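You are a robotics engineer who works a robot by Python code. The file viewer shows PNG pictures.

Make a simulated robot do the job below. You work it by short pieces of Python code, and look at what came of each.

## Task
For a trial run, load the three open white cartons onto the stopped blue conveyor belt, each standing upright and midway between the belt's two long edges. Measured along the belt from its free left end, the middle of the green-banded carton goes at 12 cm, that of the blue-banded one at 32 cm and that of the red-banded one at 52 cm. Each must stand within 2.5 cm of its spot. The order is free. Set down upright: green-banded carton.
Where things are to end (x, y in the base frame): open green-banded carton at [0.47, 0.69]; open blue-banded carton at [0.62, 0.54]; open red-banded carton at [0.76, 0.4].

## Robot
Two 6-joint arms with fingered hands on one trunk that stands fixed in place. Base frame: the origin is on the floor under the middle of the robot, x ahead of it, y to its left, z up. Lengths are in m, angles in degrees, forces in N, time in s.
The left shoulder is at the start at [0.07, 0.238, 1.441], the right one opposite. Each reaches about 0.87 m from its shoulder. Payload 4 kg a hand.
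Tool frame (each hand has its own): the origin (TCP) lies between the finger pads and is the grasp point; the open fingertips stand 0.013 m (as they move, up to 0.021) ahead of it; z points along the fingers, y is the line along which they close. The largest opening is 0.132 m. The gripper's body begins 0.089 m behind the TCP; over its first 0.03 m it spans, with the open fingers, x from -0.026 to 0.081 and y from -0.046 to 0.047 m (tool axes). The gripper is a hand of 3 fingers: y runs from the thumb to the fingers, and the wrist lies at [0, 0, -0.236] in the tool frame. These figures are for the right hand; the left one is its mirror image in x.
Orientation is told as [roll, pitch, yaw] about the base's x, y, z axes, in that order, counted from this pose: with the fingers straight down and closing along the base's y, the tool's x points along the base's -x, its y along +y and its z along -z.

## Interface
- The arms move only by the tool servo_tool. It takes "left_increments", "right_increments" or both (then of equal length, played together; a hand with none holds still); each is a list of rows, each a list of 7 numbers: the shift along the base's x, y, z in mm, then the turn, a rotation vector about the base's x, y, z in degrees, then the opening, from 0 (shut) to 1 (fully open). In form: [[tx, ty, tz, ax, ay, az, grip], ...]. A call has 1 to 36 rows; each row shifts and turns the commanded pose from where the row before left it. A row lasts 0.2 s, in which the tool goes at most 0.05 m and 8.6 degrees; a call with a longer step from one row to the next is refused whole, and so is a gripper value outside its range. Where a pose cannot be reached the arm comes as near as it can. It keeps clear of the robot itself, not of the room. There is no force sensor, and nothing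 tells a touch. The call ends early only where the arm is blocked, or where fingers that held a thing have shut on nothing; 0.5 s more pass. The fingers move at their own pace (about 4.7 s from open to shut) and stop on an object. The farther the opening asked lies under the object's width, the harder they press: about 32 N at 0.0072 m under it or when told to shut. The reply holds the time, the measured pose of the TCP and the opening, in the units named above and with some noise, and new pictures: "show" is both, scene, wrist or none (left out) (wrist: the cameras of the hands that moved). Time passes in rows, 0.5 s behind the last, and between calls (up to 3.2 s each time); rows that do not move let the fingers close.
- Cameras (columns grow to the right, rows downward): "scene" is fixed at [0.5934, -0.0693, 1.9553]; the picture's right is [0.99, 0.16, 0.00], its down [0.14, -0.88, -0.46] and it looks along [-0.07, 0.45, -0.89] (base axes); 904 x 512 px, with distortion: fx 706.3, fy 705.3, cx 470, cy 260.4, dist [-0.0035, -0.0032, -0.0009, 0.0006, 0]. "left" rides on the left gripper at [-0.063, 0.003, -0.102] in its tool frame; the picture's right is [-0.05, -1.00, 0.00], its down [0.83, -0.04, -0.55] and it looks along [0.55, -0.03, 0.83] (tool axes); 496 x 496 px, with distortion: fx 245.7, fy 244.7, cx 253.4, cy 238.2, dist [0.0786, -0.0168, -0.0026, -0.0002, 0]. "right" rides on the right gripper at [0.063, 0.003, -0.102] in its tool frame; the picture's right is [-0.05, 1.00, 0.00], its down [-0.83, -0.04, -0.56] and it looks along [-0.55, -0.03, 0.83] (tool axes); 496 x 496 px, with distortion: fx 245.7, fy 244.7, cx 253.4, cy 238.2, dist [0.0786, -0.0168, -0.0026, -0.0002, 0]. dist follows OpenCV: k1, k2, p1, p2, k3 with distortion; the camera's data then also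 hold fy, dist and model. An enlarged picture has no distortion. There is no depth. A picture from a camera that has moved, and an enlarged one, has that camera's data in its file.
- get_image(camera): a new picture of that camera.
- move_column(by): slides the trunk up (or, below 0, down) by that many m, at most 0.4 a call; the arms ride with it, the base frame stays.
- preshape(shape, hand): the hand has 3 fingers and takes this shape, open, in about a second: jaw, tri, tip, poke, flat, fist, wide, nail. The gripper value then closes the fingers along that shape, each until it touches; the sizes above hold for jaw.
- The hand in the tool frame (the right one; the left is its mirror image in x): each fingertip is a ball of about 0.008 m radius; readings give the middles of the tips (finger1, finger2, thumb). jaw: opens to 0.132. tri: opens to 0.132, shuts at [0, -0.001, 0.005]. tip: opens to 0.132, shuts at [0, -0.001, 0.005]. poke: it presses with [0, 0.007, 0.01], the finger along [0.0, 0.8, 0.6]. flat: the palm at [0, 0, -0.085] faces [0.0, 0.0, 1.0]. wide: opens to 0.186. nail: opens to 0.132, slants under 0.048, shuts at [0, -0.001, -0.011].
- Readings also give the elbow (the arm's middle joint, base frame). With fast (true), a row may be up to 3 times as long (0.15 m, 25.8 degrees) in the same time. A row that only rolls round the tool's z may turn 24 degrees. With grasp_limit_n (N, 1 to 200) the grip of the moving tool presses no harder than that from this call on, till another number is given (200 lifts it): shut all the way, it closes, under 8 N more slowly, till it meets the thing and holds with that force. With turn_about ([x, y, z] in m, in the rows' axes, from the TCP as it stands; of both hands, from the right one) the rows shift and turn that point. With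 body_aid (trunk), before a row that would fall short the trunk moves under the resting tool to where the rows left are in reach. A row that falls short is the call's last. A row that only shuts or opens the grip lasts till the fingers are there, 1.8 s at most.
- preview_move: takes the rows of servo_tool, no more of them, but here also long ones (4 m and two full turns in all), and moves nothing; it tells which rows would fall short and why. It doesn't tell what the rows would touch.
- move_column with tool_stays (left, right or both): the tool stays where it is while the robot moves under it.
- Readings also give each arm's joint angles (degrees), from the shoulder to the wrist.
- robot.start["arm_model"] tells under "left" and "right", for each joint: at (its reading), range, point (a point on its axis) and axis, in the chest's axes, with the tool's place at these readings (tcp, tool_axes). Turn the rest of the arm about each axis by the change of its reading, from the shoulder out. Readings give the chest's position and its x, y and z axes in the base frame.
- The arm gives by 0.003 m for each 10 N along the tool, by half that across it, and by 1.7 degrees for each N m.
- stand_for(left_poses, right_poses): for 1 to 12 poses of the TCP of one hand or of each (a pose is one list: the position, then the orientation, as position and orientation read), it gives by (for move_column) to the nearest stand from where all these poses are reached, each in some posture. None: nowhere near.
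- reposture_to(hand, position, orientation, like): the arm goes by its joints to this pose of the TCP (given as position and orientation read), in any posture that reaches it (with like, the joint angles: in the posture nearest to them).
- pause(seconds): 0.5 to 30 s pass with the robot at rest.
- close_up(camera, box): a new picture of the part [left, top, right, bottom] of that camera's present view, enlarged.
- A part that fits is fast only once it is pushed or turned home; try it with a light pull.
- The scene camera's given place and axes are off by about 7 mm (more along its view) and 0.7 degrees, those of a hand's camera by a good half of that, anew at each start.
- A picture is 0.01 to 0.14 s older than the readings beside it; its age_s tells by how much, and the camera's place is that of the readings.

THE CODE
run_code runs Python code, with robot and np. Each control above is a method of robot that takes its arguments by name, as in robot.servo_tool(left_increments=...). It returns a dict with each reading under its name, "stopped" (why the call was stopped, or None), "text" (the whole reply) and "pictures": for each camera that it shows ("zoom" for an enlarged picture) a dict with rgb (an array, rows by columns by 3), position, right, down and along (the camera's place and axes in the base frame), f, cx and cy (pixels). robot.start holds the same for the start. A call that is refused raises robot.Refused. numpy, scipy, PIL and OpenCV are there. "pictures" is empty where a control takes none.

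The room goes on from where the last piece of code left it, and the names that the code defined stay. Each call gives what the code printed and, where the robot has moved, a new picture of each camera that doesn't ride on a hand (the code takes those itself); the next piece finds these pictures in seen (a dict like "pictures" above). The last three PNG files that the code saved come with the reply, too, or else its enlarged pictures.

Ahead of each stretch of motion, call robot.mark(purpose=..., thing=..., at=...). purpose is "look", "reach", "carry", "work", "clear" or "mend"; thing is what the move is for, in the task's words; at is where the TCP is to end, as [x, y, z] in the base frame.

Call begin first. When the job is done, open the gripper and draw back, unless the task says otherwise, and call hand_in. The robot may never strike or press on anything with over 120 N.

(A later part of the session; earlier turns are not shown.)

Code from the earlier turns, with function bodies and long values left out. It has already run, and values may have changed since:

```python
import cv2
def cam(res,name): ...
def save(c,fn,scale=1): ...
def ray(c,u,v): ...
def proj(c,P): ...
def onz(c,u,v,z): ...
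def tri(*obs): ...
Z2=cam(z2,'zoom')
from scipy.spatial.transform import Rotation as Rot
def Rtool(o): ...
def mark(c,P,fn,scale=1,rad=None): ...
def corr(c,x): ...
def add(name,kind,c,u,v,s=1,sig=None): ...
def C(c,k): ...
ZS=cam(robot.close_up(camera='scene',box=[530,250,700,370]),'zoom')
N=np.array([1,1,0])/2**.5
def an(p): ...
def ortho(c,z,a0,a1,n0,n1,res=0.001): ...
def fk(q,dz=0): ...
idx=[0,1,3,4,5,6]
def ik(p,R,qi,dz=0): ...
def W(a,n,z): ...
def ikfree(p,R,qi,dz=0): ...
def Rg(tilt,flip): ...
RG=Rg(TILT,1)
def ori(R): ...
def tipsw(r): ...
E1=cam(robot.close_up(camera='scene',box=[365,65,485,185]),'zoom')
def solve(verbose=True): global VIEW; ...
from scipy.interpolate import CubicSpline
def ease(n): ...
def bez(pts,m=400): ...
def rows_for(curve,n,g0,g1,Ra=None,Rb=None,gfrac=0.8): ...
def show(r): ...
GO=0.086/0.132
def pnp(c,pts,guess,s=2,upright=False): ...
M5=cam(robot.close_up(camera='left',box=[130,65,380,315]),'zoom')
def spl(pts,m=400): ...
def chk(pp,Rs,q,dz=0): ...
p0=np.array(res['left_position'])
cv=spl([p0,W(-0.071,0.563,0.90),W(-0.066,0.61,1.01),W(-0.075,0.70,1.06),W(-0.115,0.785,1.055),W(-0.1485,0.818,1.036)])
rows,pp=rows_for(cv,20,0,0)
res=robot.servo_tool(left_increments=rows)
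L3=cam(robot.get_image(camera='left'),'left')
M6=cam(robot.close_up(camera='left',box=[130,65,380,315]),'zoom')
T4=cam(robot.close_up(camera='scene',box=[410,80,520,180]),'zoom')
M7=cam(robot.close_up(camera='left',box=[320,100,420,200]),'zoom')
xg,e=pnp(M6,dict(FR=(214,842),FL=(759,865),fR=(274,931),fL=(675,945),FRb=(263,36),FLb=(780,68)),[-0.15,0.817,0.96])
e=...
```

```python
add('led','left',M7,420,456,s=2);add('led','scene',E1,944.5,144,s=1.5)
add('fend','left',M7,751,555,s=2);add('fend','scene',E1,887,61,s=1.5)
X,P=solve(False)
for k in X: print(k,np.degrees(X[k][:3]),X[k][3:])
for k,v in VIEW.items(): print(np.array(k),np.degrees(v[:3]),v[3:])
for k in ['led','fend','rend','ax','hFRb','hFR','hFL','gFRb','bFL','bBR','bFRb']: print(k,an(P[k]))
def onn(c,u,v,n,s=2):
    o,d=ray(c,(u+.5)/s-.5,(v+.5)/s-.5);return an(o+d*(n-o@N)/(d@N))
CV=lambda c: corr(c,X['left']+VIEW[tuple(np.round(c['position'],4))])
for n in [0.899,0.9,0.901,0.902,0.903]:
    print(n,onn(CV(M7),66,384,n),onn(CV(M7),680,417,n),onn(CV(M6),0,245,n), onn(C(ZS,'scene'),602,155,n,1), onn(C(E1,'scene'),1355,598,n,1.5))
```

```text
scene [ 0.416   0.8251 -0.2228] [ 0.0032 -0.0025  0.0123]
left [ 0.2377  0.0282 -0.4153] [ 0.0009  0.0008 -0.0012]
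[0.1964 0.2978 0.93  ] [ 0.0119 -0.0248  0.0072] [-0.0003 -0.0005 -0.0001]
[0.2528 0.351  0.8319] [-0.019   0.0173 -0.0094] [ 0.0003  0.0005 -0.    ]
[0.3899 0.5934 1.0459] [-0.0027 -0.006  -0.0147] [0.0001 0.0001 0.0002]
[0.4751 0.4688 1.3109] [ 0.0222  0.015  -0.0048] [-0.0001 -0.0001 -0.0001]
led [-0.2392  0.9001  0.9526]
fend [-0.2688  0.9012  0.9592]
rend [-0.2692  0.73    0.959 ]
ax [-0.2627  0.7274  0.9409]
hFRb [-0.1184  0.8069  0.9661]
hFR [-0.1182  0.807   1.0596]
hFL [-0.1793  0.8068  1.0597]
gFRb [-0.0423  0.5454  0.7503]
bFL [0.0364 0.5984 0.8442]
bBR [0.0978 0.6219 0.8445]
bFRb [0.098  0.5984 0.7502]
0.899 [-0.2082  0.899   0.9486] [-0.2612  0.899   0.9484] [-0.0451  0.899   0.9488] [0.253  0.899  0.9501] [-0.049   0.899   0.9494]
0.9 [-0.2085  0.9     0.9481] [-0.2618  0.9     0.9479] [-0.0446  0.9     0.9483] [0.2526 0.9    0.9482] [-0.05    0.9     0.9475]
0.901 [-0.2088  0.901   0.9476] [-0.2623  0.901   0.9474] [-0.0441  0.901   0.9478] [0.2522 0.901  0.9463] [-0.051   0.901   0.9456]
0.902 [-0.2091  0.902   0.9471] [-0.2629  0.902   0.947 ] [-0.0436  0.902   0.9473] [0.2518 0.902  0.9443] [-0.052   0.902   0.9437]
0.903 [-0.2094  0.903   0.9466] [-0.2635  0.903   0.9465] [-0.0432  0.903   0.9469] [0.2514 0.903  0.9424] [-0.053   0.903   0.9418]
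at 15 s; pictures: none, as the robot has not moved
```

```python
p0=np.array(res['left_position']);p1=p0+W(-0.0003,0.001,-0.0188)
rows,pp=rows_for(bez([p0,p1]),5,0,0)
robot.mark(purpose='carry',thing='green-banded carton',at=p1.tolist())
res=robot.servo_tool(left_increments=rows);show(res)
M8=cam(robot.close_up(camera='left',box=[130,65,380,315]),'zoom');save(M8,'a.png',2)
def shift(a,b,box=(150,50,360,380)):
    g=lambda c: cv2.cvtColor(c['rgb'],cv2.COLOR_RGB2GRAY).astype(np.float32)[box[1]:box[3],box[0]:box[2]]
    w=np.eye(2,3,dtype=np.float32)
    cc,w=cv2.findTransformECC(g(a),g(b),w,cv2.MOTION_AFFINE,(3,200,1e-6));return cc,w
print(shift(M6,M8))
```

```text
stopped None t 16.4 an [-0.1472  0.8176  1.0179] [-0.6, 53.1, -135.6] w 0.0579 [[-0.0118, 0.0355, 0.005], [0.0118, 0.0347, 0.0051], [0.0003, -0.0392, 0.0038]] [-19.4, 60.5, 0.0, 89.2, 4.1, -42.3, -11.6] [0.0032, 0.001, 1.4409]
(0.9807013089313444, array([[ 1.0005,  0.0027, -0.3402],
       [-0.0027,  1.0021,  0.9178]], dtype=float32))
at 16 s; pictures: scene, a.png
```

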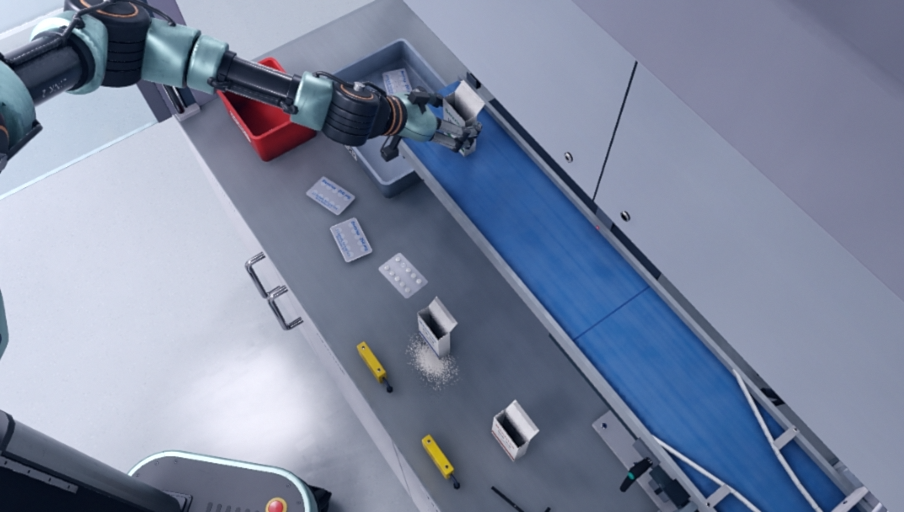

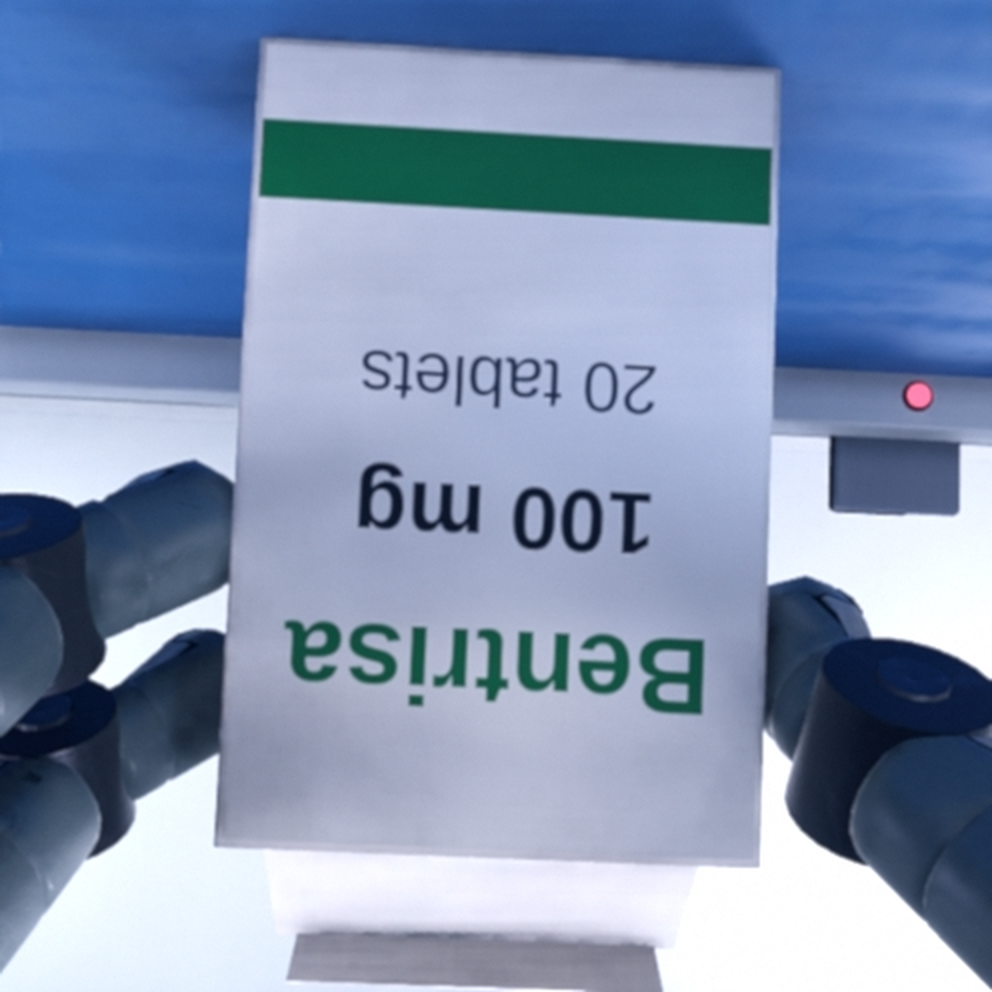

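```python
p0=np.array(res['left_position']);p1=p0+W(0.003,-0.06,0.010)
rows,pp=rows_for(bez([p0,p1]),4,GO,GO)
robot.mark(purpose='clear',thing='green-banded carton',at=p1.tolist())
res=robot.servo_tool(left_increments=[[0,0,0,0,0,0,GO]]);show(res)
if res['left_width']>0.078:
    res=robot.servo_tool(left_increments=rows);show(res)
M9=cam(robot.close_up(camera='left',box=[130,65,380,315]),'zoom');save(M9,'a.png',2)
p0=np.array(res['left_position'])
gpb=W(0.0671+0.0005,0.6102-0.0037,0.8205)
cv=spl([p0,W(-0.06,0.67,1.01),W(0.035,0.605,0.955),W(0.065,0.591,0.89),gpb])
rows,pp=rows_for(cv,16,GO,GO)
chk(pp,RG,res['left_joint angles'])
print(robot.preview_move(left_increments=rows)['text'])
```

```text
stopped None t 17.9 an [-0.1474  0.8175  1.0174] [-0.6, 53.1, -135.6] w 0.0851 [[-0.011, 0.0503, 0.0055], [0.0121, 0.049, 0.0054], [-0.0001, -0.052, 0.0036]] [-19.4, 60.5, 0.0, 89.2, 4.2, -42.3, -11.7] [0.0033, 0.0011, 1.4409]
stopped None t 19.1 an [-0.1426  0.7567  1.0275] [-0.5, 53.1, -135.5] w 0.0852 [[-0.011, 0.0503, 0.0055], [0.0125, 0.051, 0.0049], [-0.0001, -0.052, 0.0036]] [-37.0, 73.4, 0.0, 103.6, -2.3, -49.4, 13.2] [0.0034, 0.0011, 1.4409]
[-0.1426  0.7567  1.0275] [-34  71 102  -1 -49   9] 0.0
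[-0.1397  0.7534  1.027 ] [-34  70 103  -2 -49   9] 0.0
[-0.1315  0.7439  1.0257] [-33  68 105  -2 -51   7] 0.0
[-0.1188  0.7292  1.0234] [-32  64 107  -4 -54   4] 0.0
[-0.1019  0.7106  1.0202] [-30  59 110  -6 -58   0] 0.0
[-0.0812  0.6893  1.0156] [-28  51 112 -10 -61  -7] 0.0
[-0.0568  0.6673  1.0091] [-25  41 114 -15 -63 -14] 0.0
[-0.0294  0.6463  0.9997] [-22  30 114 -21 -64 -21] 0.0
[-0.0011  0.6271  0.9858] [-20  20 113 -27 -62 -26] 0.0
[0.0253 0.6108 0.9657] [-18  11 109 -34 -59 -29] 0.0
[0.046  0.5986 0.9393] [-16   5 104 -40 -55 -28] 0.0
[0.0597 0.5919 0.9096] [-14   1  97 -46 -50 -24] 0.0
[0.0666 0.5917 0.8805] [-12   0  90 -50 -47 -19] 0.0
[0.0684 0.5962 0.8556] [-10   1  83 -53 -44 -14] 0.0
[0.0682 0.6014 0.8368] [ -8   1  77 -56 -42 -10] 0.0
[0.0678 0.6052 0.8247] [ -6   1  73 -58 -41  -7] 0.0
[0.0676 0.6065 0.8205] [ -6   2  72 -59 -40  -6] 0.0
every row is in reach
left fingertips at the last pose, as now bent (base frame): [[0.508, 0.345, 0.807], [0.519, 0.355, 0.826], [0.441, 0.422, 0.818]]
at 19 s; pictures: scene, a.png
```

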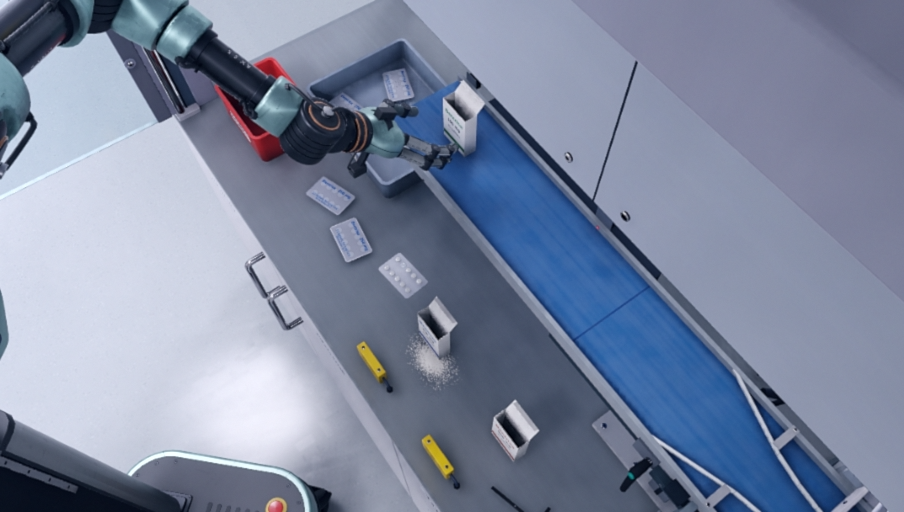

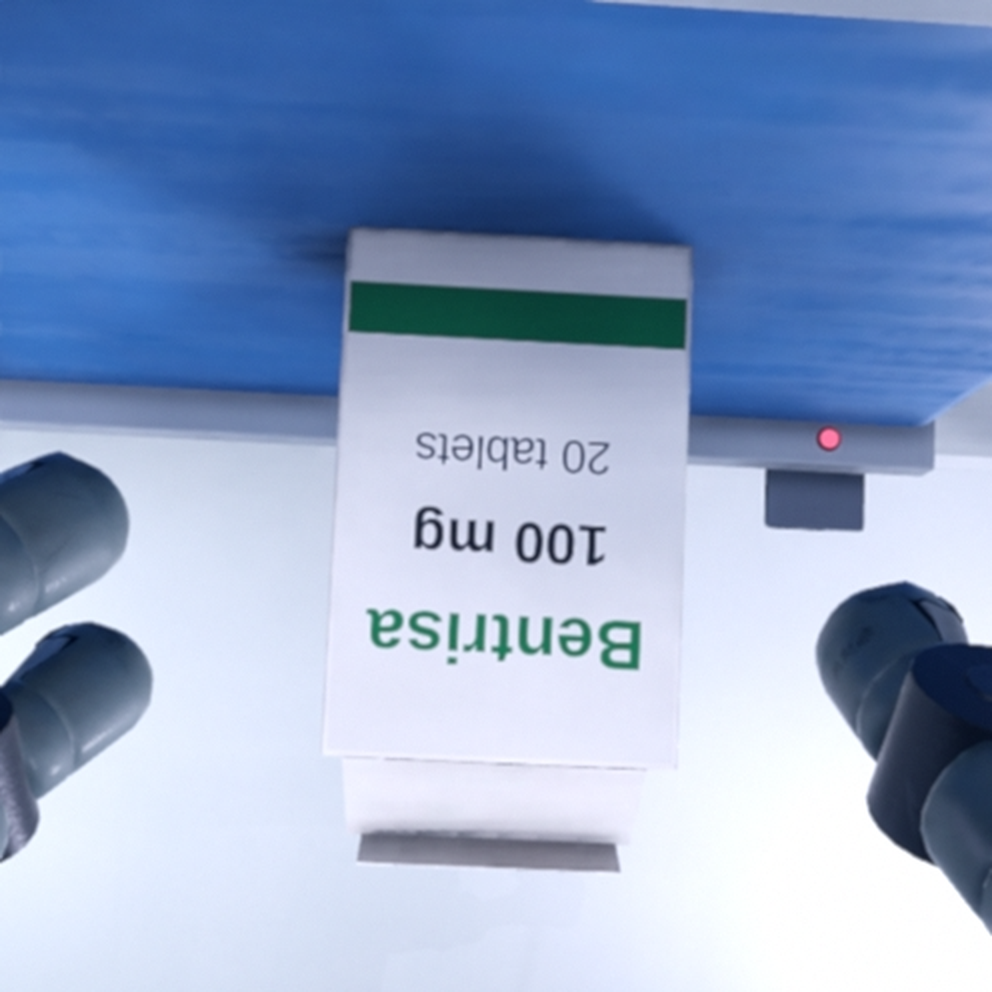

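```python
cmd=W(-0.1447,0.757,1.0273)
def go(rows,**k):
    global cmd,res
    res=robot.servo_tool(left_increments=rows,**k);cmd=cmd+np.array(rows)[:,:3].sum(0)/1000;show(res);print('cmd',an(cmd));return res
cv=spl([cmd,W(-0.06,0.67,1.01),W(0.038,0.605,0.958),W(0.066,0.591,0.895),gpb])
rows,pp=rows_for(cv,17,GO,GO)
robot.mark(purpose='reach',thing='blue-banded carton',at=gpb.tolist())
go(rows)
print([an(t) for t in tipsw(res)])
M10=cam(robot.close_up(camera='left',box=[130,65,380,315]),'zoom');save(M10,'a.png',2)
T5=cam(robot.close_up(camera='scene',box=[385,280,475,370]),'zoom');save(T5,'b.png')
```

```text
stopped None t 23.4 an [0.0663 0.6057 0.819 ] [-0.9, 53.1, -135.6] w 0.0852 [[-0.011, 0.0503, 0.0055], [0.0125, 0.051, 0.0049], [-0.0001, -0.052, 0.0036]] [-6.2, 1.2, 0.0, 72.1, -59.7, -40.3, -5.7] [0.0037, 0.0004, 1.4404]
cmd [0.0676 0.6065 0.8205]
[array([0.1165, 0.6036, 0.8064]), array([0.1174, 0.6172, 0.8256]), array([0.0143, 0.6084, 0.8172])]
at 23 s; pictures: scene, a.png, b.png
```

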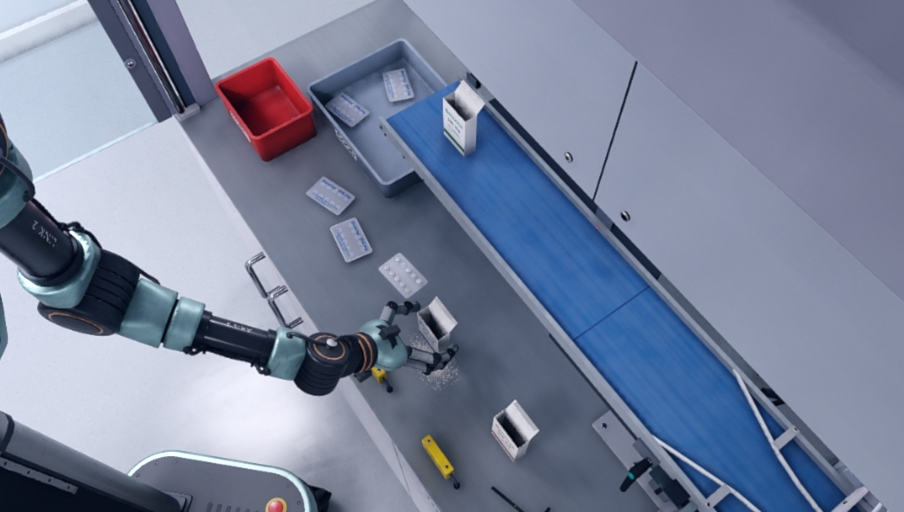

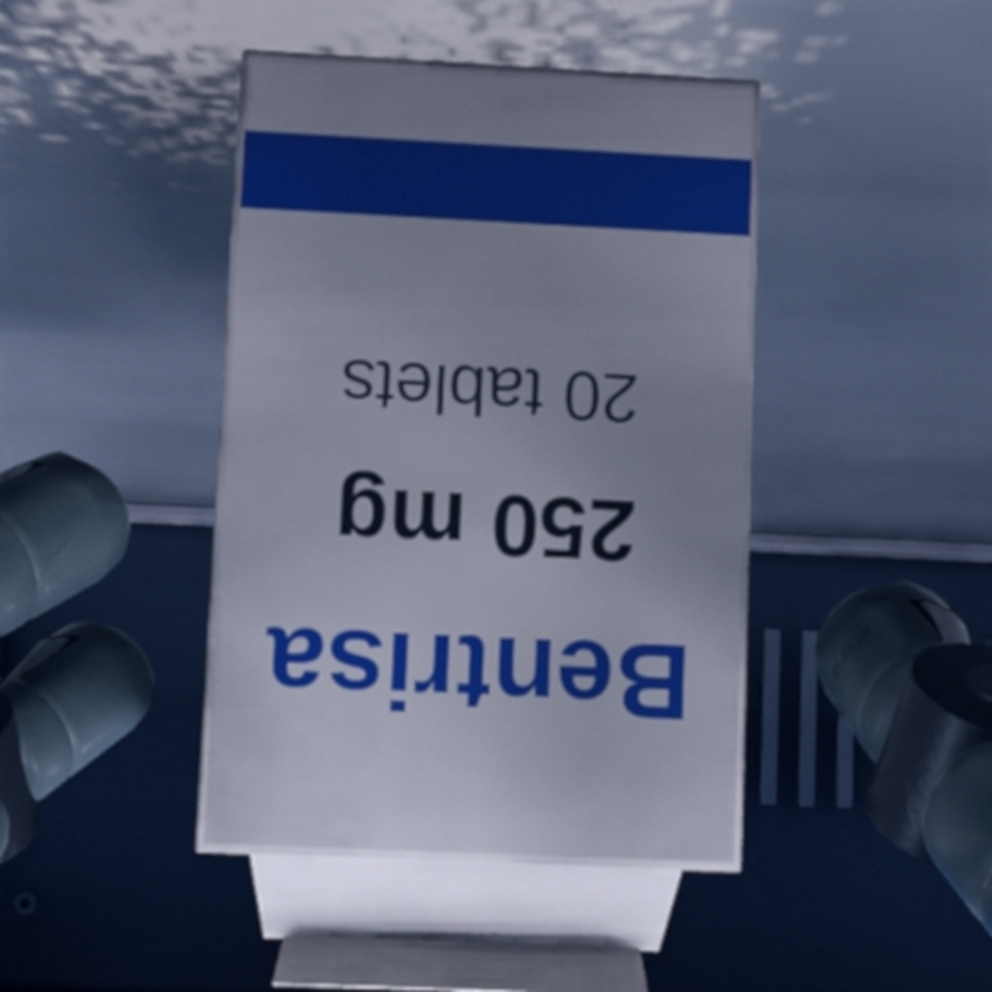

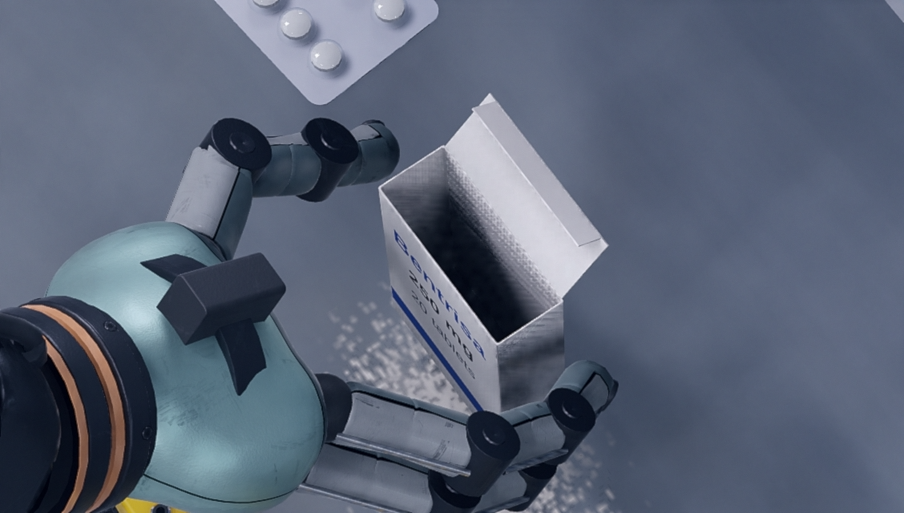

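```python
xb,e=pnp(M10,dict(FR=(195,852),FL=(742,872),fR=(262,939),fL=(660,952),FRb=(243,50),FLb=(760,81)),[0.07,0.61,0.75]);print(xb,e,xb[:3]-an(res['left_position']))
go([[0,0,0,0,0,0,0.0]],grasp_limit_n=4)
M11=cam(robot.close_up(camera='left',box=[130,65,380,315]),'zoom');save(M11,'a.png',2)
zgb=res['left_position'][2]
cv=spl([cmd,W(0.0675,0.61,0.90),W(0.064,0.64,1.005),W(0.058,0.715,1.056),W(0.053,0.785,1.052),W(0.0513,0.8158,1.031)])
rows,pp=rows_for(cv,18,0,0)
chk(pp,RG,res['left_joint angles'])
print(robot.preview_move(left_increments=rows)['text'])
```

```text
[ 0.0679  0.6104  0.7504  0.261   0.0356 -0.0996] 0.31145336529428613 [ 0.0016  0.0047 -0.0686]
stopped None t 25.3 an [0.0665 0.6057 0.819 ] [-0.9, 53.1, -135.6] w 0.0588 [[-0.0124, 0.0345, 0.0053], [0.0122, 0.0351, 0.0052], [-0.0001, -0.0397, 0.0043]] [-6.2, 1.1, 0.0, 72.1, -59.7, -40.3, -5.8] [0.0037, 0.0004, 1.4404]
cmd [0.0676 0.6065 0.8205]
[0.0676 0.6065 0.8205] [ -6   2  72 -59 -40  -6] 0.0
[0.0676 0.6066 0.824 ] [ -6   2  73 -58 -40  -7] 0.0
[0.0676 0.6068 0.8339] [ -7   2  76 -56 -42 -10] 0.0
[0.0677 0.6073 0.8495] [ -8   2  80 -53 -43 -13] 0.0
[0.0677 0.6081 0.8699] [ -9   2  85 -50 -46 -18] 0.0
[0.0676 0.6096 0.8944] [-11   2  91 -46 -49 -22] 0.0
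[0.0672 0.6123 0.9219] [-11   3  96 -43 -52 -27] 0.0
[0.0664 0.6175 0.9516] [-11   4 102 -39 -57 -31] 0.0
[0.0653 0.6272 0.9817] [-11   6 107 -35 -61 -34] 0.0
[0.0637 0.6435 1.0097] [ -9  10 109 -31 -66 -36] 0.0
[0.0618 0.6665 1.0324] [ -5  14 110 -26 -69 -37] 0.0
[0.0596 0.6937 1.0485] [ -2  19 108 -22 -71 -38] 0.0
[0.0575 0.7222 1.0577] [  2  22 105 -18 -71 -38] 0.0
[0.0554 0.7497 1.06  ] [  5  24 100 -15 -69 -38] 0.0
[0.0537 0.7738 1.0563] [  8  26  95 -14 -66 -38] 0.0
[0.0526 0.7924 1.0481] [ 10  26  90 -13 -63 -39] 0.0
[0.0518 0.8052 1.0393] [ 12  26  86 -13 -60 -39] 0.0
[0.0514 0.8131 1.0332] [ 13  26  83 -13 -59 -39] 0.0
[0.0513 0.8158 1.031 ] [ 13  26  82 -13 -58 -39] 0.0
every row is in reach
left fingertips at the last pose, as now bent (base frame): [[0.635, 0.514, 1.018], [0.646, 0.524, 1.037], [0.587, 0.571, 1.028]]
at 25 s; pictures: scene, a.png
```

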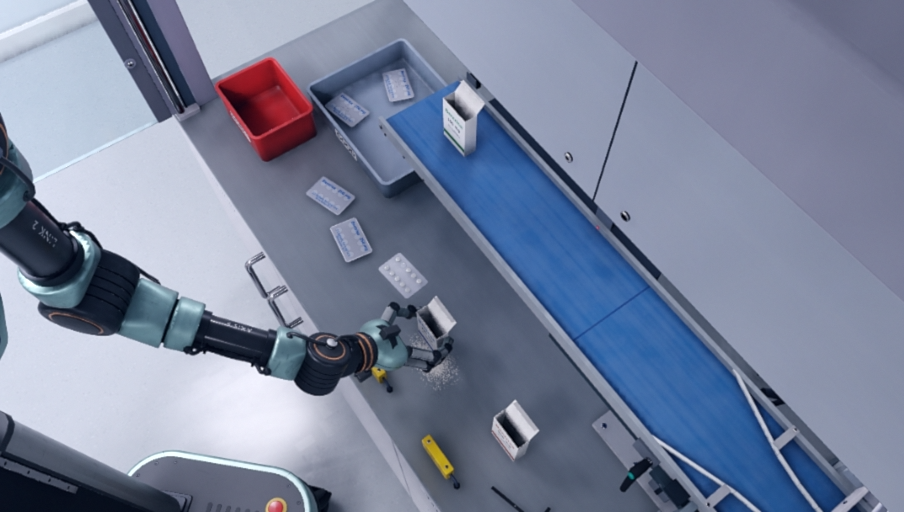

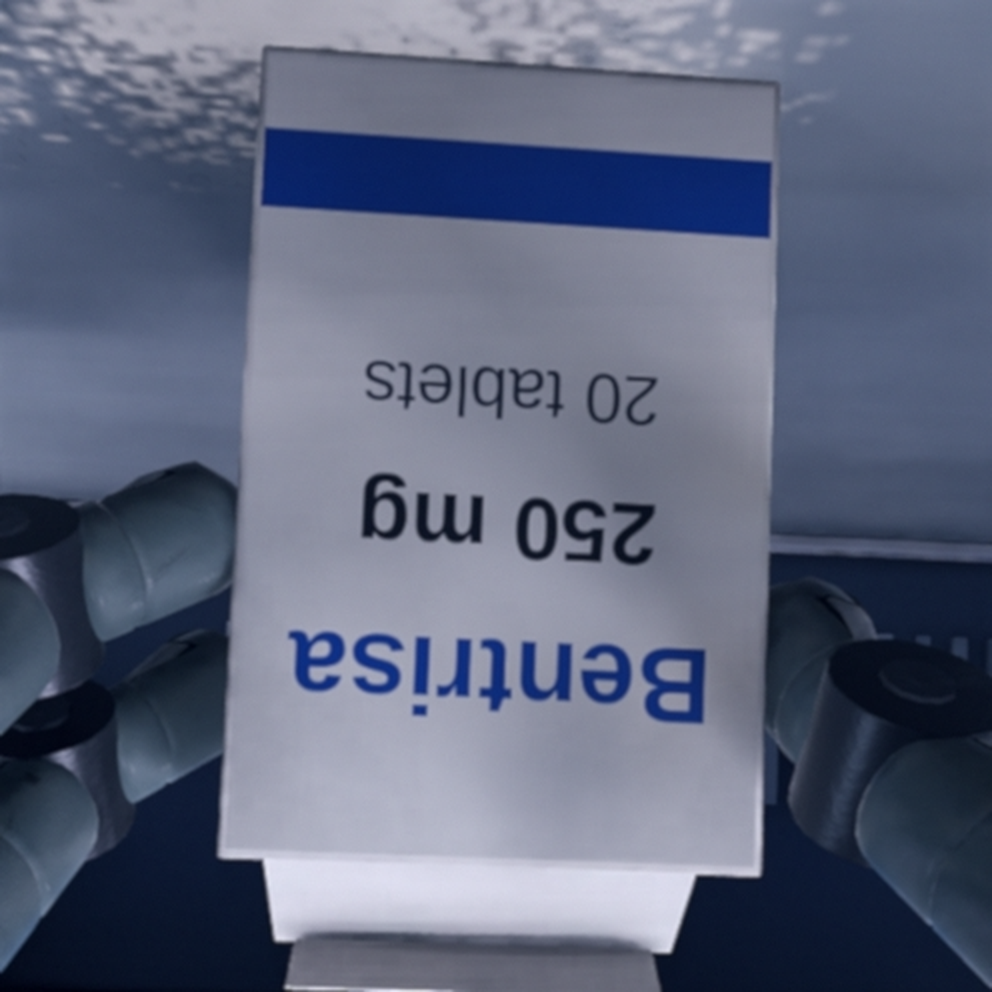

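```python
cv=spl([cmd,W(0.0675,0.61,0.90),W(0.064,0.64,1.005),W(0.058,0.715,1.056),W(0.054,0.785,1.052),W(0.052,0.8158,1.027)])
rows,pp=rows_for(cv,18,0,0)
robot.mark(purpose='carry',thing='blue-banded carton',at=W(0.052,0.8158,1.0162).tolist())
go(rows)
M12=cam(robot.close_up(camera='left',box=[130,65,380,315]),'zoom');save(M12,'a.png',2)
cc,w=shift(M11,M12);print(cc,w)
def warp(pts,w): return {k:tuple((w@np.r_[(np.array(v)+.5)/2-.5,1]+.5)*2-.5) for k,v in pts.items()}
pb=dict(FR=(217,857),FL=(763,877),fR=(273,941),fL=(673,954),FRb=(263,46),FLb=(780,83))
print(pnp(M11,pb,[0.07,0.61,0.75]));xb,e=pnp(M12,warp(pb,w),[0.05,0.82,0.95]);print(xb,e)
```

```text
stopped None t 30.1 an [0.052  0.8154 1.0267] [-0.7, 53.1, -135.6] w 0.0582 [[-0.0124, 0.0345, 0.0053], [0.0122, 0.0351, 0.0052], [-0.0001, -0.0397, 0.0043]] [12.4, 25.5, 0.0, 83.0, -14.3, -58.2, -38.6] [0.003, 0.0012, 1.4395]
cmd [0.052  0.8158 1.027 ]
0.8708614764169726 [[ 0.9973 -0.0017  1.1405]
 [ 0.0029  0.9915  1.2032]]
(array([ 0.0657,  0.6095,  0.7507, -0.0261,  0.0184, -0.9685]), np.float64(0.43655287869323495))
[ 0.0504  0.8199  0.9577 -0.1169  0.0814 -0.8886] 0.6709189562347013
at 30 s; pictures: scene, a.png
```

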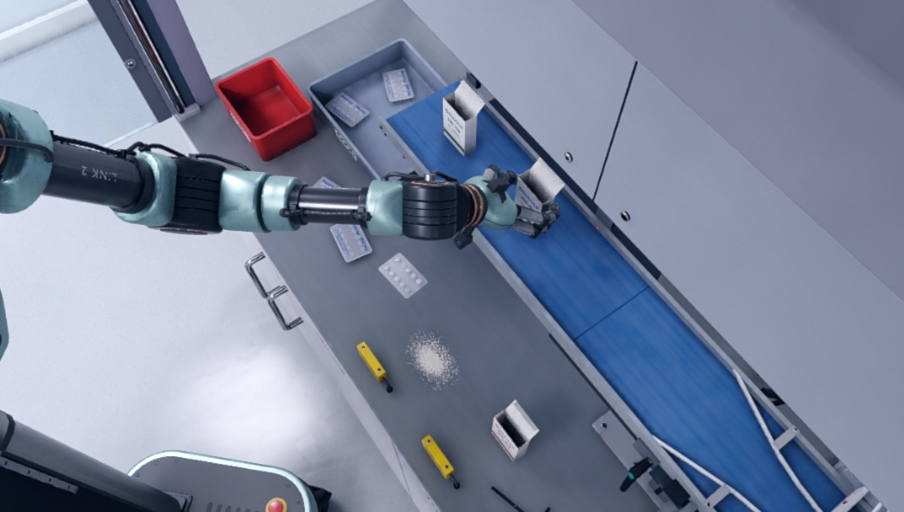

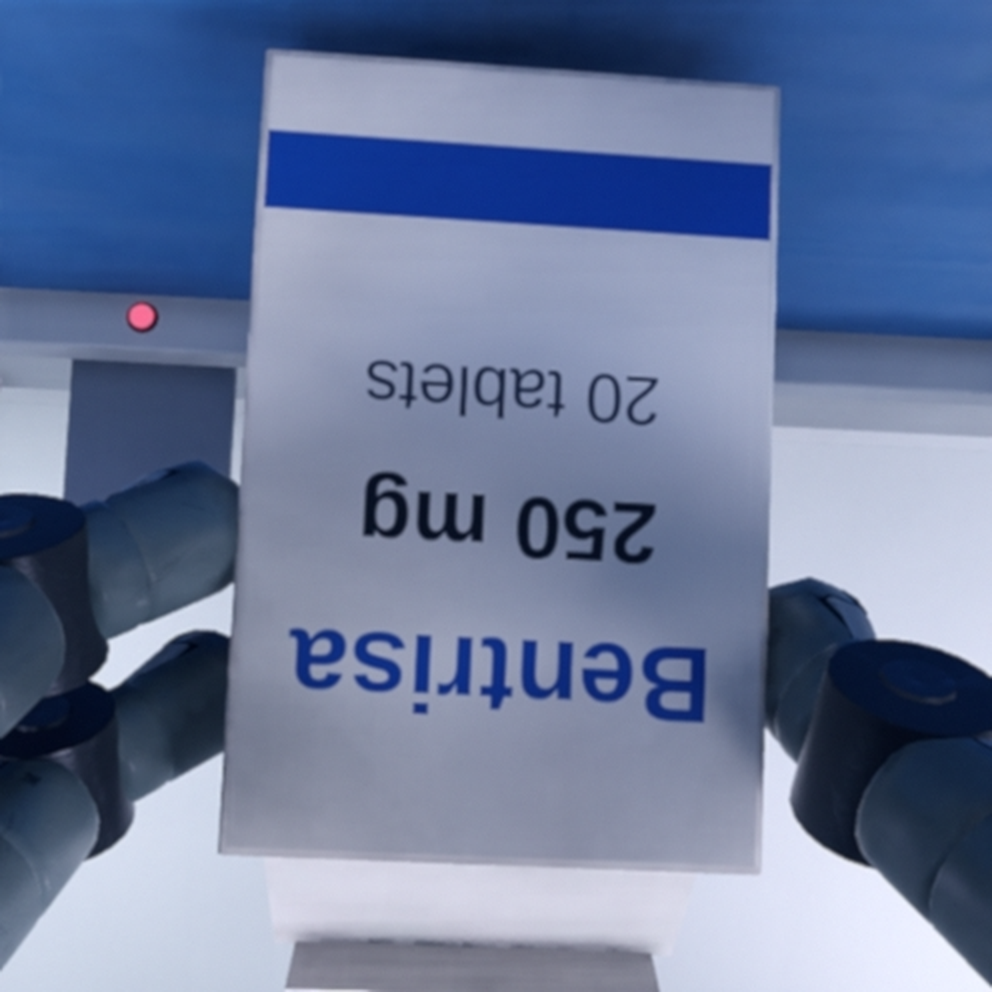

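```python
rows,pp=rows_for(bez([cmd,cmd+W(0,0,-0.0103)]),4,0,0)
go(rows)
M13=cam(robot.close_up(camera='left',box=[130,65,380,315]),'zoom');save(M13,'a.png',2)
cc,w2=shift(M12,M13);print(cc,w2)
print(pnp(M13,warp(warp(pb,w),w2),[0.05,0.82,0.95]))
rc=np.mean([an(onz(C(Z2,'scene'),*uv,0.8443)) for uv in [(345,190),(467,353),(528,307),(405,147)]],0);print(rc)
gpr=W(rc[0]+0.002,rc[1]-0.003,0.8215)
print(robot.stand_for(left_poses=[gpr.tolist()+res['left_orientation'],W(0.252,0.816,1.017).tolist()+res['left_orientation']])['text'])
```

```text
stopped None t 31.2 an [0.0523 0.817  1.0166] [-0.6, 53.2, -135.6] w 0.0582 [[-0.0124, 0.0345, 0.0053], [0.0122, 0.0351, 0.0052], [-0.0001, -0.0397, 0.0043]] [12.4, 24.9, 0.0, 81.2, -15.3, -56.5, -38.0] [0.003, 0.0011, 1.4395]
cmd [0.052  0.8158 1.0167]
0.9862818717260399 [[ 1.0001  0.001  -0.3614]
 [-0.0014  1.0036  0.8243]]
(array([ 0.0502,  0.8201,  0.9487,  0.0765,  0.1147, -1.0471]), np.float64(0.4605547808419342))
[0.2863 0.6083 0.8443]
by: None
at 31 s; pictures: scene, a.png
```

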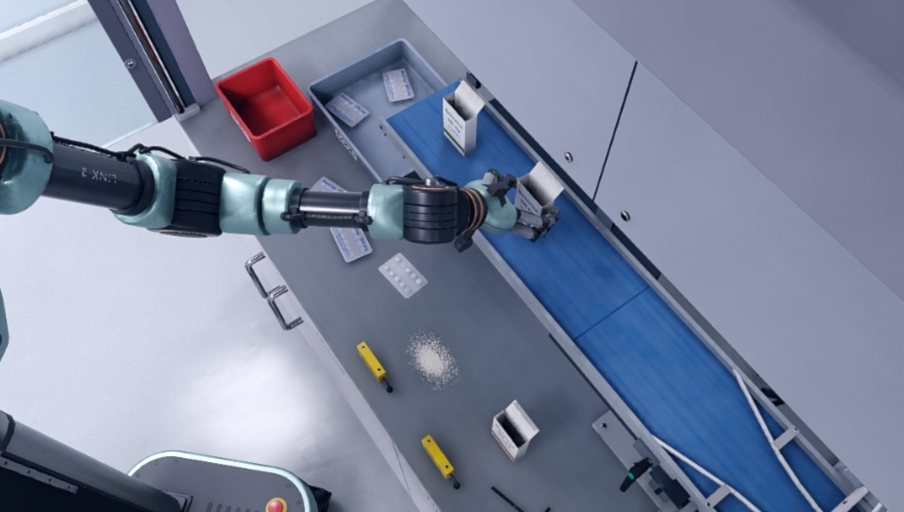

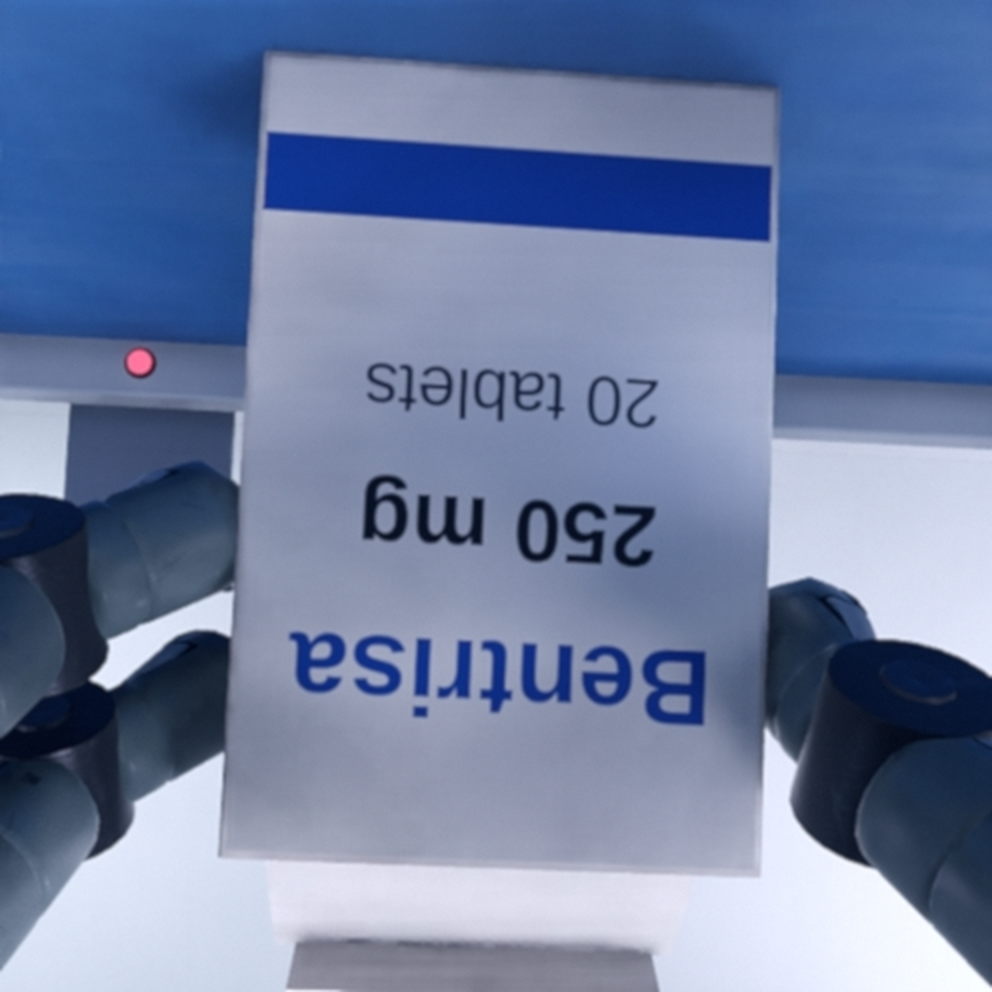

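```python
cr=W(rc[0],rc[1],0.818);cp=W(0.2505,0.82,1.015)
def sf(c,R): return robot.stand_for(left_poses=[(c-0.005*R[:,2]).tolist()+ori(R).tolist()]).get('by')
for t in [53,50,45,40,35,30,20,0]:
    print(t,sf(cr,Rg(t,1)),sf(cr+[0,0,.1],Rg(t,1)),sf(cp,Rg(t,1)))
for a in [0.2,0.22,0.24,0.26,0.27,0.28]:
    print(a,sf(W(a,rc[1],0.818),RG))
for zz in [0.88,0.92]:
    cv=spl([cmd,cmd+W(0.003,-0.06,0.01),W(0.16,0.67,1.01),W(0.288,0.605,zz)])
    rows,pp=rows_for(cv,16,0,0)
    print(robot.preview_move(left_increments=rows)['text'])
    chk(pp[8:],RG,res['left_joint angles'])
```

```text
53 None None -0.2
50 -0.7 -0.6 -0.2
45 None None -0.2
40 None None -0.2
35 -0.5 -0.4 -0.2
30 -0.4 -0.3 -0.2
20 -0.3 -0.2 None
0 -0.3 -0.2 None
0.2 0.0
0.22 None
0.24 -0.7
0.26 -0.7
0.27 None
0.28 None
left hand would fall short: row 11, 12, 13, 14, 15, 16 (row 11: the arm would meet the robot's body; short by 0.033 m and 0.0 degrees; the last pose is in reach with the trunk moved by -0.7 m; with body_aid the robot looks for a place from which the rows are in reach)
left fingertips at the last pose, as now bent (base frame): [[0.654, 0.197, 0.867], [0.664, 0.207, 0.886], [0.606, 0.255, 0.877]]
[0.1574 0.6713 1.0111] [  7  -1  94 -40 -63 -39] 0.0
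[0.1874 0.6563 0.995 ] [  9  -6  88 -46 -61 -36] 0.0
[0.2136 0.643  0.9742] [ 11  -9  81 -52 -58 -31] 0.0
[0.2357 0.6318 0.9514] [ 13 -12  74 -58 -56 -25] 0.0
[0.2537 0.6226 0.929 ] [ 15 -13  65 -63 -54 -19] 0.0
[0.2681 0.6153 0.9092] [ 18 -14  57 -67 -52 -12] 0.0
[0.2788 0.6097 0.8936] [ 21 -14  49 -71 -51  -6] 0.0
[0.2856 0.6062 0.8836] [ 24 -14  44 -73 -51  -1] 0.0
[0.288 0.605 0.88 ] [ 25 -14  41 -74 -50   0] 0.0
left hand would fall short: row 11, 12, 13, 14, 15, 16 (row 11: the arm would meet the robot's body; short by 0.022 m and 0.0 degrees; the last pose is in reach with the trunk moved by -0.65 m; with body_aid the robot looks for a place from which the rows are in reach)
left fingertips at the last pose, as now bent (base frame): [[0.654, 0.197, 0.907], [0.664, 0.208, 0.926], [0.606, 0.255, 0.918]]
[0.1464 0.6768 1.0147] [  6   1  95 -38 -64 -39] 0.0
[0.1758 0.6621 1.0034] [  8  -4  91 -44 -62 -38] 0.0
[0.2029 0.6485 0.9888] [ 10  -8  85 -49 -60 -34] 0.0
[0.2269 0.6363 0.9725] [ 12 -11  79 -55 -58 -30] 0.0
[0.2474 0.6258 0.9562] [ 14 -13  73 -59 -56 -25] 0.0
[0.2642 0.6172 0.9417] [ 16 -15  67 -63 -55 -20] 0.0
[0.277  0.6107 0.9301] [ 18 -15  61 -66 -54 -16] 0.0
[0.2851 0.6065 0.9227] [ 19 -16  57 -68 -54 -13] 0.0
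[0.288 0.605 0.92 ] [ 20 -16  56 -69 -54 -12] 0.0
at 31 s; pictures: scene
```

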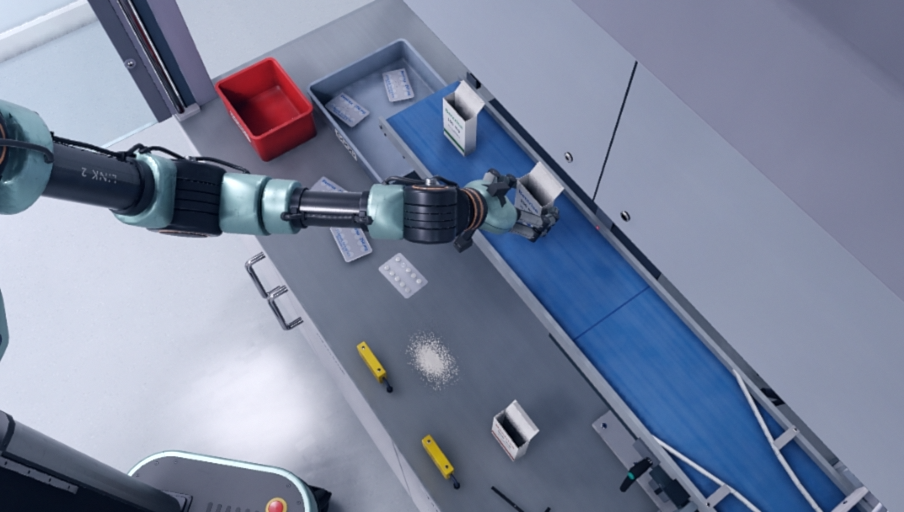

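```python
Rcmd=Rtool([-0.6,53.1,-135.55])
def pvw(poses,d):
    rows=[];p=cmd;R=Rcmd
    for pq,Rq in poses:
        pq=pq+[0,0,d]
        rows.append([float(x) for x in np.r_[(pq-p)*1000,np.degrees(Rot.from_matrix(Rq@R.T).as_rotvec()),0]]);p,R=pq,Rq
    return robot.preview_move(left_increments=rows)['text'].split('\n')[0][:150]
for t in [22,26,30,34,38]:
    R=Rg(t,1);o=-0.005*R[:,2]
    for d in [0.08,0.12,0.16,0.22,0.3,0.38]:
        qa,ea=ikfree(cr+o,R,[25,-8,0,60,-30,-70,-30],-d);qb,eb=ikfree(cp+o,R,[55,5,0,50,-15,-80,-50],-d)
        print(t,d,np.round(qa[idx],0),round(ea,1),np.round(qb[idx]),round(eb,1),pvw([(cr+o+W(-0.003,0,0.07),R),(cr+o,R),(cr+o+W(-0.03,0.05,0.22),R),(cp+o+[0,0,.03],R),(cp+o,R)],d))
```

```text
22 0.08 [ 31.  -8.  52. -24. -70. -36.] 0.0 [ 73.   9.  11. -11. -66. -51.] 0.4 left hand would fall short: row 5 (row 5: the arm is stretched; short by 0.01 m and 0.0 degrees; the last pose is in reach with the trunk moved by -0.
22 0.12 [ 30.  -8.  62. -24. -78. -40.] 0.0 [ 75.   9.  16. -11. -73. -52.] 0.0 every row is in reach
22 0.16 [ 30.  -9.  69. -24. -84. -42.] 0.0 [ 74.  10.  24. -10. -81. -54.] 0.0 every row is in reach
22 0.22 [ 32. -10.  77. -25. -93. -46.] 0.0 [ 79.  10.  26. -11. -87. -55.] 0.0 left hand would fall short: row 3 (row 3: joint 5 at its end (1 is at the shoulder); short by 0.05 m and 0.0 degrees; another posture of the arm reach
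22 0.3 [  37.  -11.   83.  -26. -104.  -50.] 0.0 [ 94.   9.  11. -13. -86. -56.] 0.1 left hand would fall short: row 3, 4 (row 3: joint 5 at its end (1 is at the shoulder); short by 0.136 m and 0.0 degrees; another posture of the arm r
22 0.38 [  45.  -11.   86.  -28. -114.  -53.] 0.0 [100.   9.  11. -14. -90. -57.] 1.1 left hand would fall short: row 1, 2, 3, 4, 5 (row 1: joint 5 at its end (1 is at the shoulder); short by 0.067 m and 5.0 degrees; no clear posture re
26 0.08 [ 29.  -9.  54. -29. -68. -34.] 0.0 [ 65.   9.  25. -13. -71. -50.] 0.0 every row is in reach
26 0.12 [ 28. -10.  64. -29. -75. -38.] 0.0 [ 65.   9.  33. -12. -78. -52.] 0.0 every row is in reach
26 0.16 [ 28. -10.  71. -29. -81. -42.] 0.0 [ 67.   9.  37. -12. -83. -53.] 0.0 every row is in reach
26 0.22 [ 30. -12.  79. -29. -90. -46.] 0.0 [ 72.   9.  38. -12. -89. -55.] 0.0 left hand would fall short: row 3 (row 3: joint 5 at its end (1 is at the shoulder); short by 0.022 m and 0.0 degrees; another posture of the arm reac
26 0.3 [  35.  -13.   86.  -31. -101.  -51.] 0.0 [ 82.   9.  33. -14. -93. -57.] 0.0 left hand would fall short: row 3, 4 (row 3: joint 5 at its end (1 is at the shoulder); short by 0.108 m and 0.0 degrees; another posture of the arm r
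26 0.38 [  42.  -13.   89.  -33. -111.  -55.] 0.0 [100.   8.  11. -17. -89. -56.] 0.3 left hand would fall short: row 1, 3, 4, 5 (row 1: joint 5 at its end (1 is at the shoulder); short by 0.034 m and 3.0 degrees; the last pose is in re
30 0.08 [ 27. -10.  56. -34. -65. -32.] 0.0 [ 59.   8.  36. -15. -72. -49.] 0.0 left hand would fall short: row 1 (row 1: the arm would meet the robot's body; short by 0.008 m and 1.0 degrees; another posture of the arm reaches th
30 0.12 [ 26. -11.  65. -34. -72. -37.] 0.0 [ 60.   8.  41. -14. -78. -51.] 0.0 left hand would fall short: row 1, 2 (row 1: the arm would meet the robot's body; short by 0.015 m and 1.0 degrees; another posture of the arm reaches
30 0.16 [ 26. -12.  72. -33. -78. -41.] 0.0 [ 62.   8.  45. -14. -83. -53.] 0.0 left hand would fall short: row 1, 2 (row 1: the arm would meet the robot's body; short by 0.018 m and 1.0 degrees; another posture of the arm reaches
30 0.22 [ 27. -13.  80. -34. -87. -46.] 0.0 [ 67.   8.  46. -15. -89. -55.] 0.0 left hand would fall short: row 1, 2 (row 1: the arm would meet the robot's body; short by 0.017 m and 1.0 degrees; another posture of the arm reaches
30 0.3 [ 32. -15.  88. -36. -98. -51.] 0.0 [ 77.   8.  43. -16. -95. -57.] 0.0 left hand would fall short: row 1, 2, 3, 4 (row 1: the arm would meet the robot's body; short by 0.006 m and 0.0 degrees; another posture of the arm r
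30 0.38 [  40.  -16.   91.  -37. -107.  -56.] 0.0 [ 90.   8.  30. -18. -95. -58.] 0.0 left hand would fall short: row 2, 3, 4 (row 2: the arm would meet the robot's body; short by 0.01 m and 0.0 degrees; another posture of the arm reach
34 0.08 [ 26. -11.  56. -40. -63. -29.] 0.0 [ 55.   7.  42. -18. -72. -48.] 0.0 left hand would fall short: row 1, 2, 3 (row 1: the arm would meet the robot's body; short by 0.034 m and 2.0 degrees; another posture of the arm reac
34 0.12 [ 24. -12.  66. -39. -69. -35.] 0.0 [ 56.   7.  47. -17. -77. -50.] 0.0 left hand would fall short: row 1, 2, 3 (row 1: the arm would meet the robot's body; short by 0.039 m and 2.0 degrees; another posture of the arm reac
34 0.16 [ 24. -14.  73. -38. -75. -39.] 0.0 [ 59.   8.  50. -17. -82. -52.] 0.0 left hand would fall short: row 1, 2, 3 (row 1: the arm would meet the robot's body; short by 0.041 m and 2.0 degrees; another posture of the arm reac
34 0.22 [ 25. -15.  82. -39. -83. -45.] 0.0 [ 63.   8.  52. -17. -89. -55.] 0.0 left hand would fall short: row 1, 2, 3 (row 1: the arm would meet the robot's body; short by 0.042 m and 2.0 degrees; another posture of the arm reac
34 0.3 [ 30. -17.  89. -40. -93. -52.] 0.0 [ 72.   8.  50. -18. -94. -58.] 0.0 left hand would fall short: row 1, 2, 3 (row 1: the arm would meet the robot's body; short by 0.037 m and 2.0 degrees; another posture of the arm reac
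34 0.38 [  37.  -18.   93.  -42. -103.  -57.] 0.0 [ 84.   7.  41. -20. -97. -59.] 0.0 left hand would fall short: row 1, 2, 3, 4 (row 1: the arm would meet the robot's body; short by 0.017 m and 1.0 degrees; another posture of the arm r
38 0.08 [ 24. -12.  56. -46. -60. -26.] 0.0 [ 52.   6.  47. -21. -70. -47.] 0.0 left hand would fall short: row 1, 2, 3 (row 1: the arm would meet the robot's body; short by 0.049 m and 2.0 degrees; another posture of the arm reac
38 0.12 [ 22. -14.  66. -44. -66. -32.] 0.0 [ 53.   7.  52. -20. -76. -49.] 0.0 left hand would fall short: row 1, 2, 3 (row 1: the arm would meet the robot's body; short by 0.054 m and 2.0 degrees; another posture of the arm reac
38 0.16 [ 22. -15.  74. -43. -71. -37.] 0.0 [ 55.   7.  55. -20. -81. -52.] 0.0 left hand would fall short: row 1, 2, 3 (row 1: the arm would meet the robot's body; short by 0.058 m and 3.0 degrees; another posture of the arm reac
38 0.22 [ 23. -17.  82. -43. -79. -44.] 0.0 [ 60.   7.  57. -20. -87. -54.] 0.0 left hand would fall short: row 1, 2, 3 (row 1: the arm would meet the robot's body; short by 0.061 m and 3.0 degrees; another posture of the arm reac
38 0.3 [ 28. -19.  90. -45. -89. -51.] 0.0 [ 69.   7.  56. -20. -93. -58.] 0.0 left hand would fall short: row 1, 2, 3 (row 1: the arm would meet the robot's body; short by 0.06 m and 3.0 degrees; another posture of the arm reach
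38 0.38 [ 35. -20.  95. -47. -99. -58.] 0.0 [ 80.   6.  49. -22. -97. -60.] 0.0 left hand would fall short: row 1, 2, 3, 4 (row 1: the arm would meet the robot's body; short by 0.052 m and 2.0 degrees; another posture of the arm r
at 31 s; pictures: scene
```

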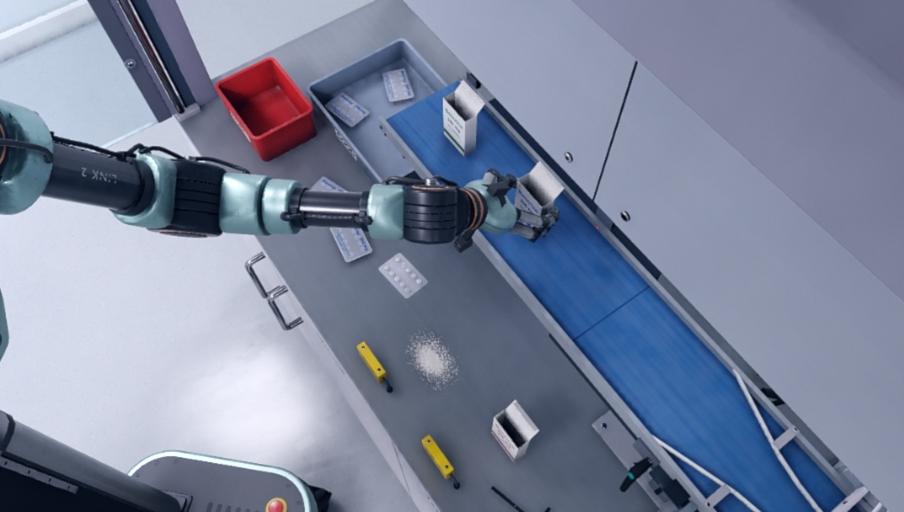

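```python
p1=cmd+W(0.002,-0.06,0.012)
rows,pp=rows_for(bez([cmd,p1]),4,GO,GO)
robot.mark(purpose='clear',thing='blue-banded carton',at=p1.tolist())
go([[0,0,0,0,0,0,GO]]+rows)
M14=cam(robot.close_up(camera='left',box=[130,65,380,315]),'zoom');save(M14,'a.png',1)
for t in [26,27,28,29]:
    R=Rg(t,1);o=-0.005*R[:,2]
    for d in [0.07,0.09]:
        print(t,d,pvw([(cr+o+W(0.001,0.003,0.06),R),(cr+o+W(0.003,-0.002,0),R),(cr+o+W(-0.003,0.003,0.08),R),(cr+o+W(-0.02,0.035,0.19),R),(cp+o+[0,0,.03],R),(cp+o+W(0.003,0.003,-0.003),R)],d))
```

```text
stopped None t 33.7 an [0.0547 0.7564 1.0281] [-0.7, 53.1, -135.6] w 0.083 [[-0.011, 0.0502, 0.0056], [0.0123, 0.0509, 0.0044], [0.0001, -0.0516, 0.0046]] [4.1, 22.8, 0.0, 95.7, -18.0, -64.1, -36.5] [0.0029, 0.0011, 1.4395]
cmd [0.054  0.7558 1.0287]
26 0.07 every row is in reach
26 0.09 every row is in reach
27 0.07 every row is in reach
27 0.09 every row is in reach
28 0.07 every row is in reach
28 0.09 every row is in reach
29 0.07 every row is in reach
29 0.09 every row is in reach
at 34 s; pictures: scene, a.png
```

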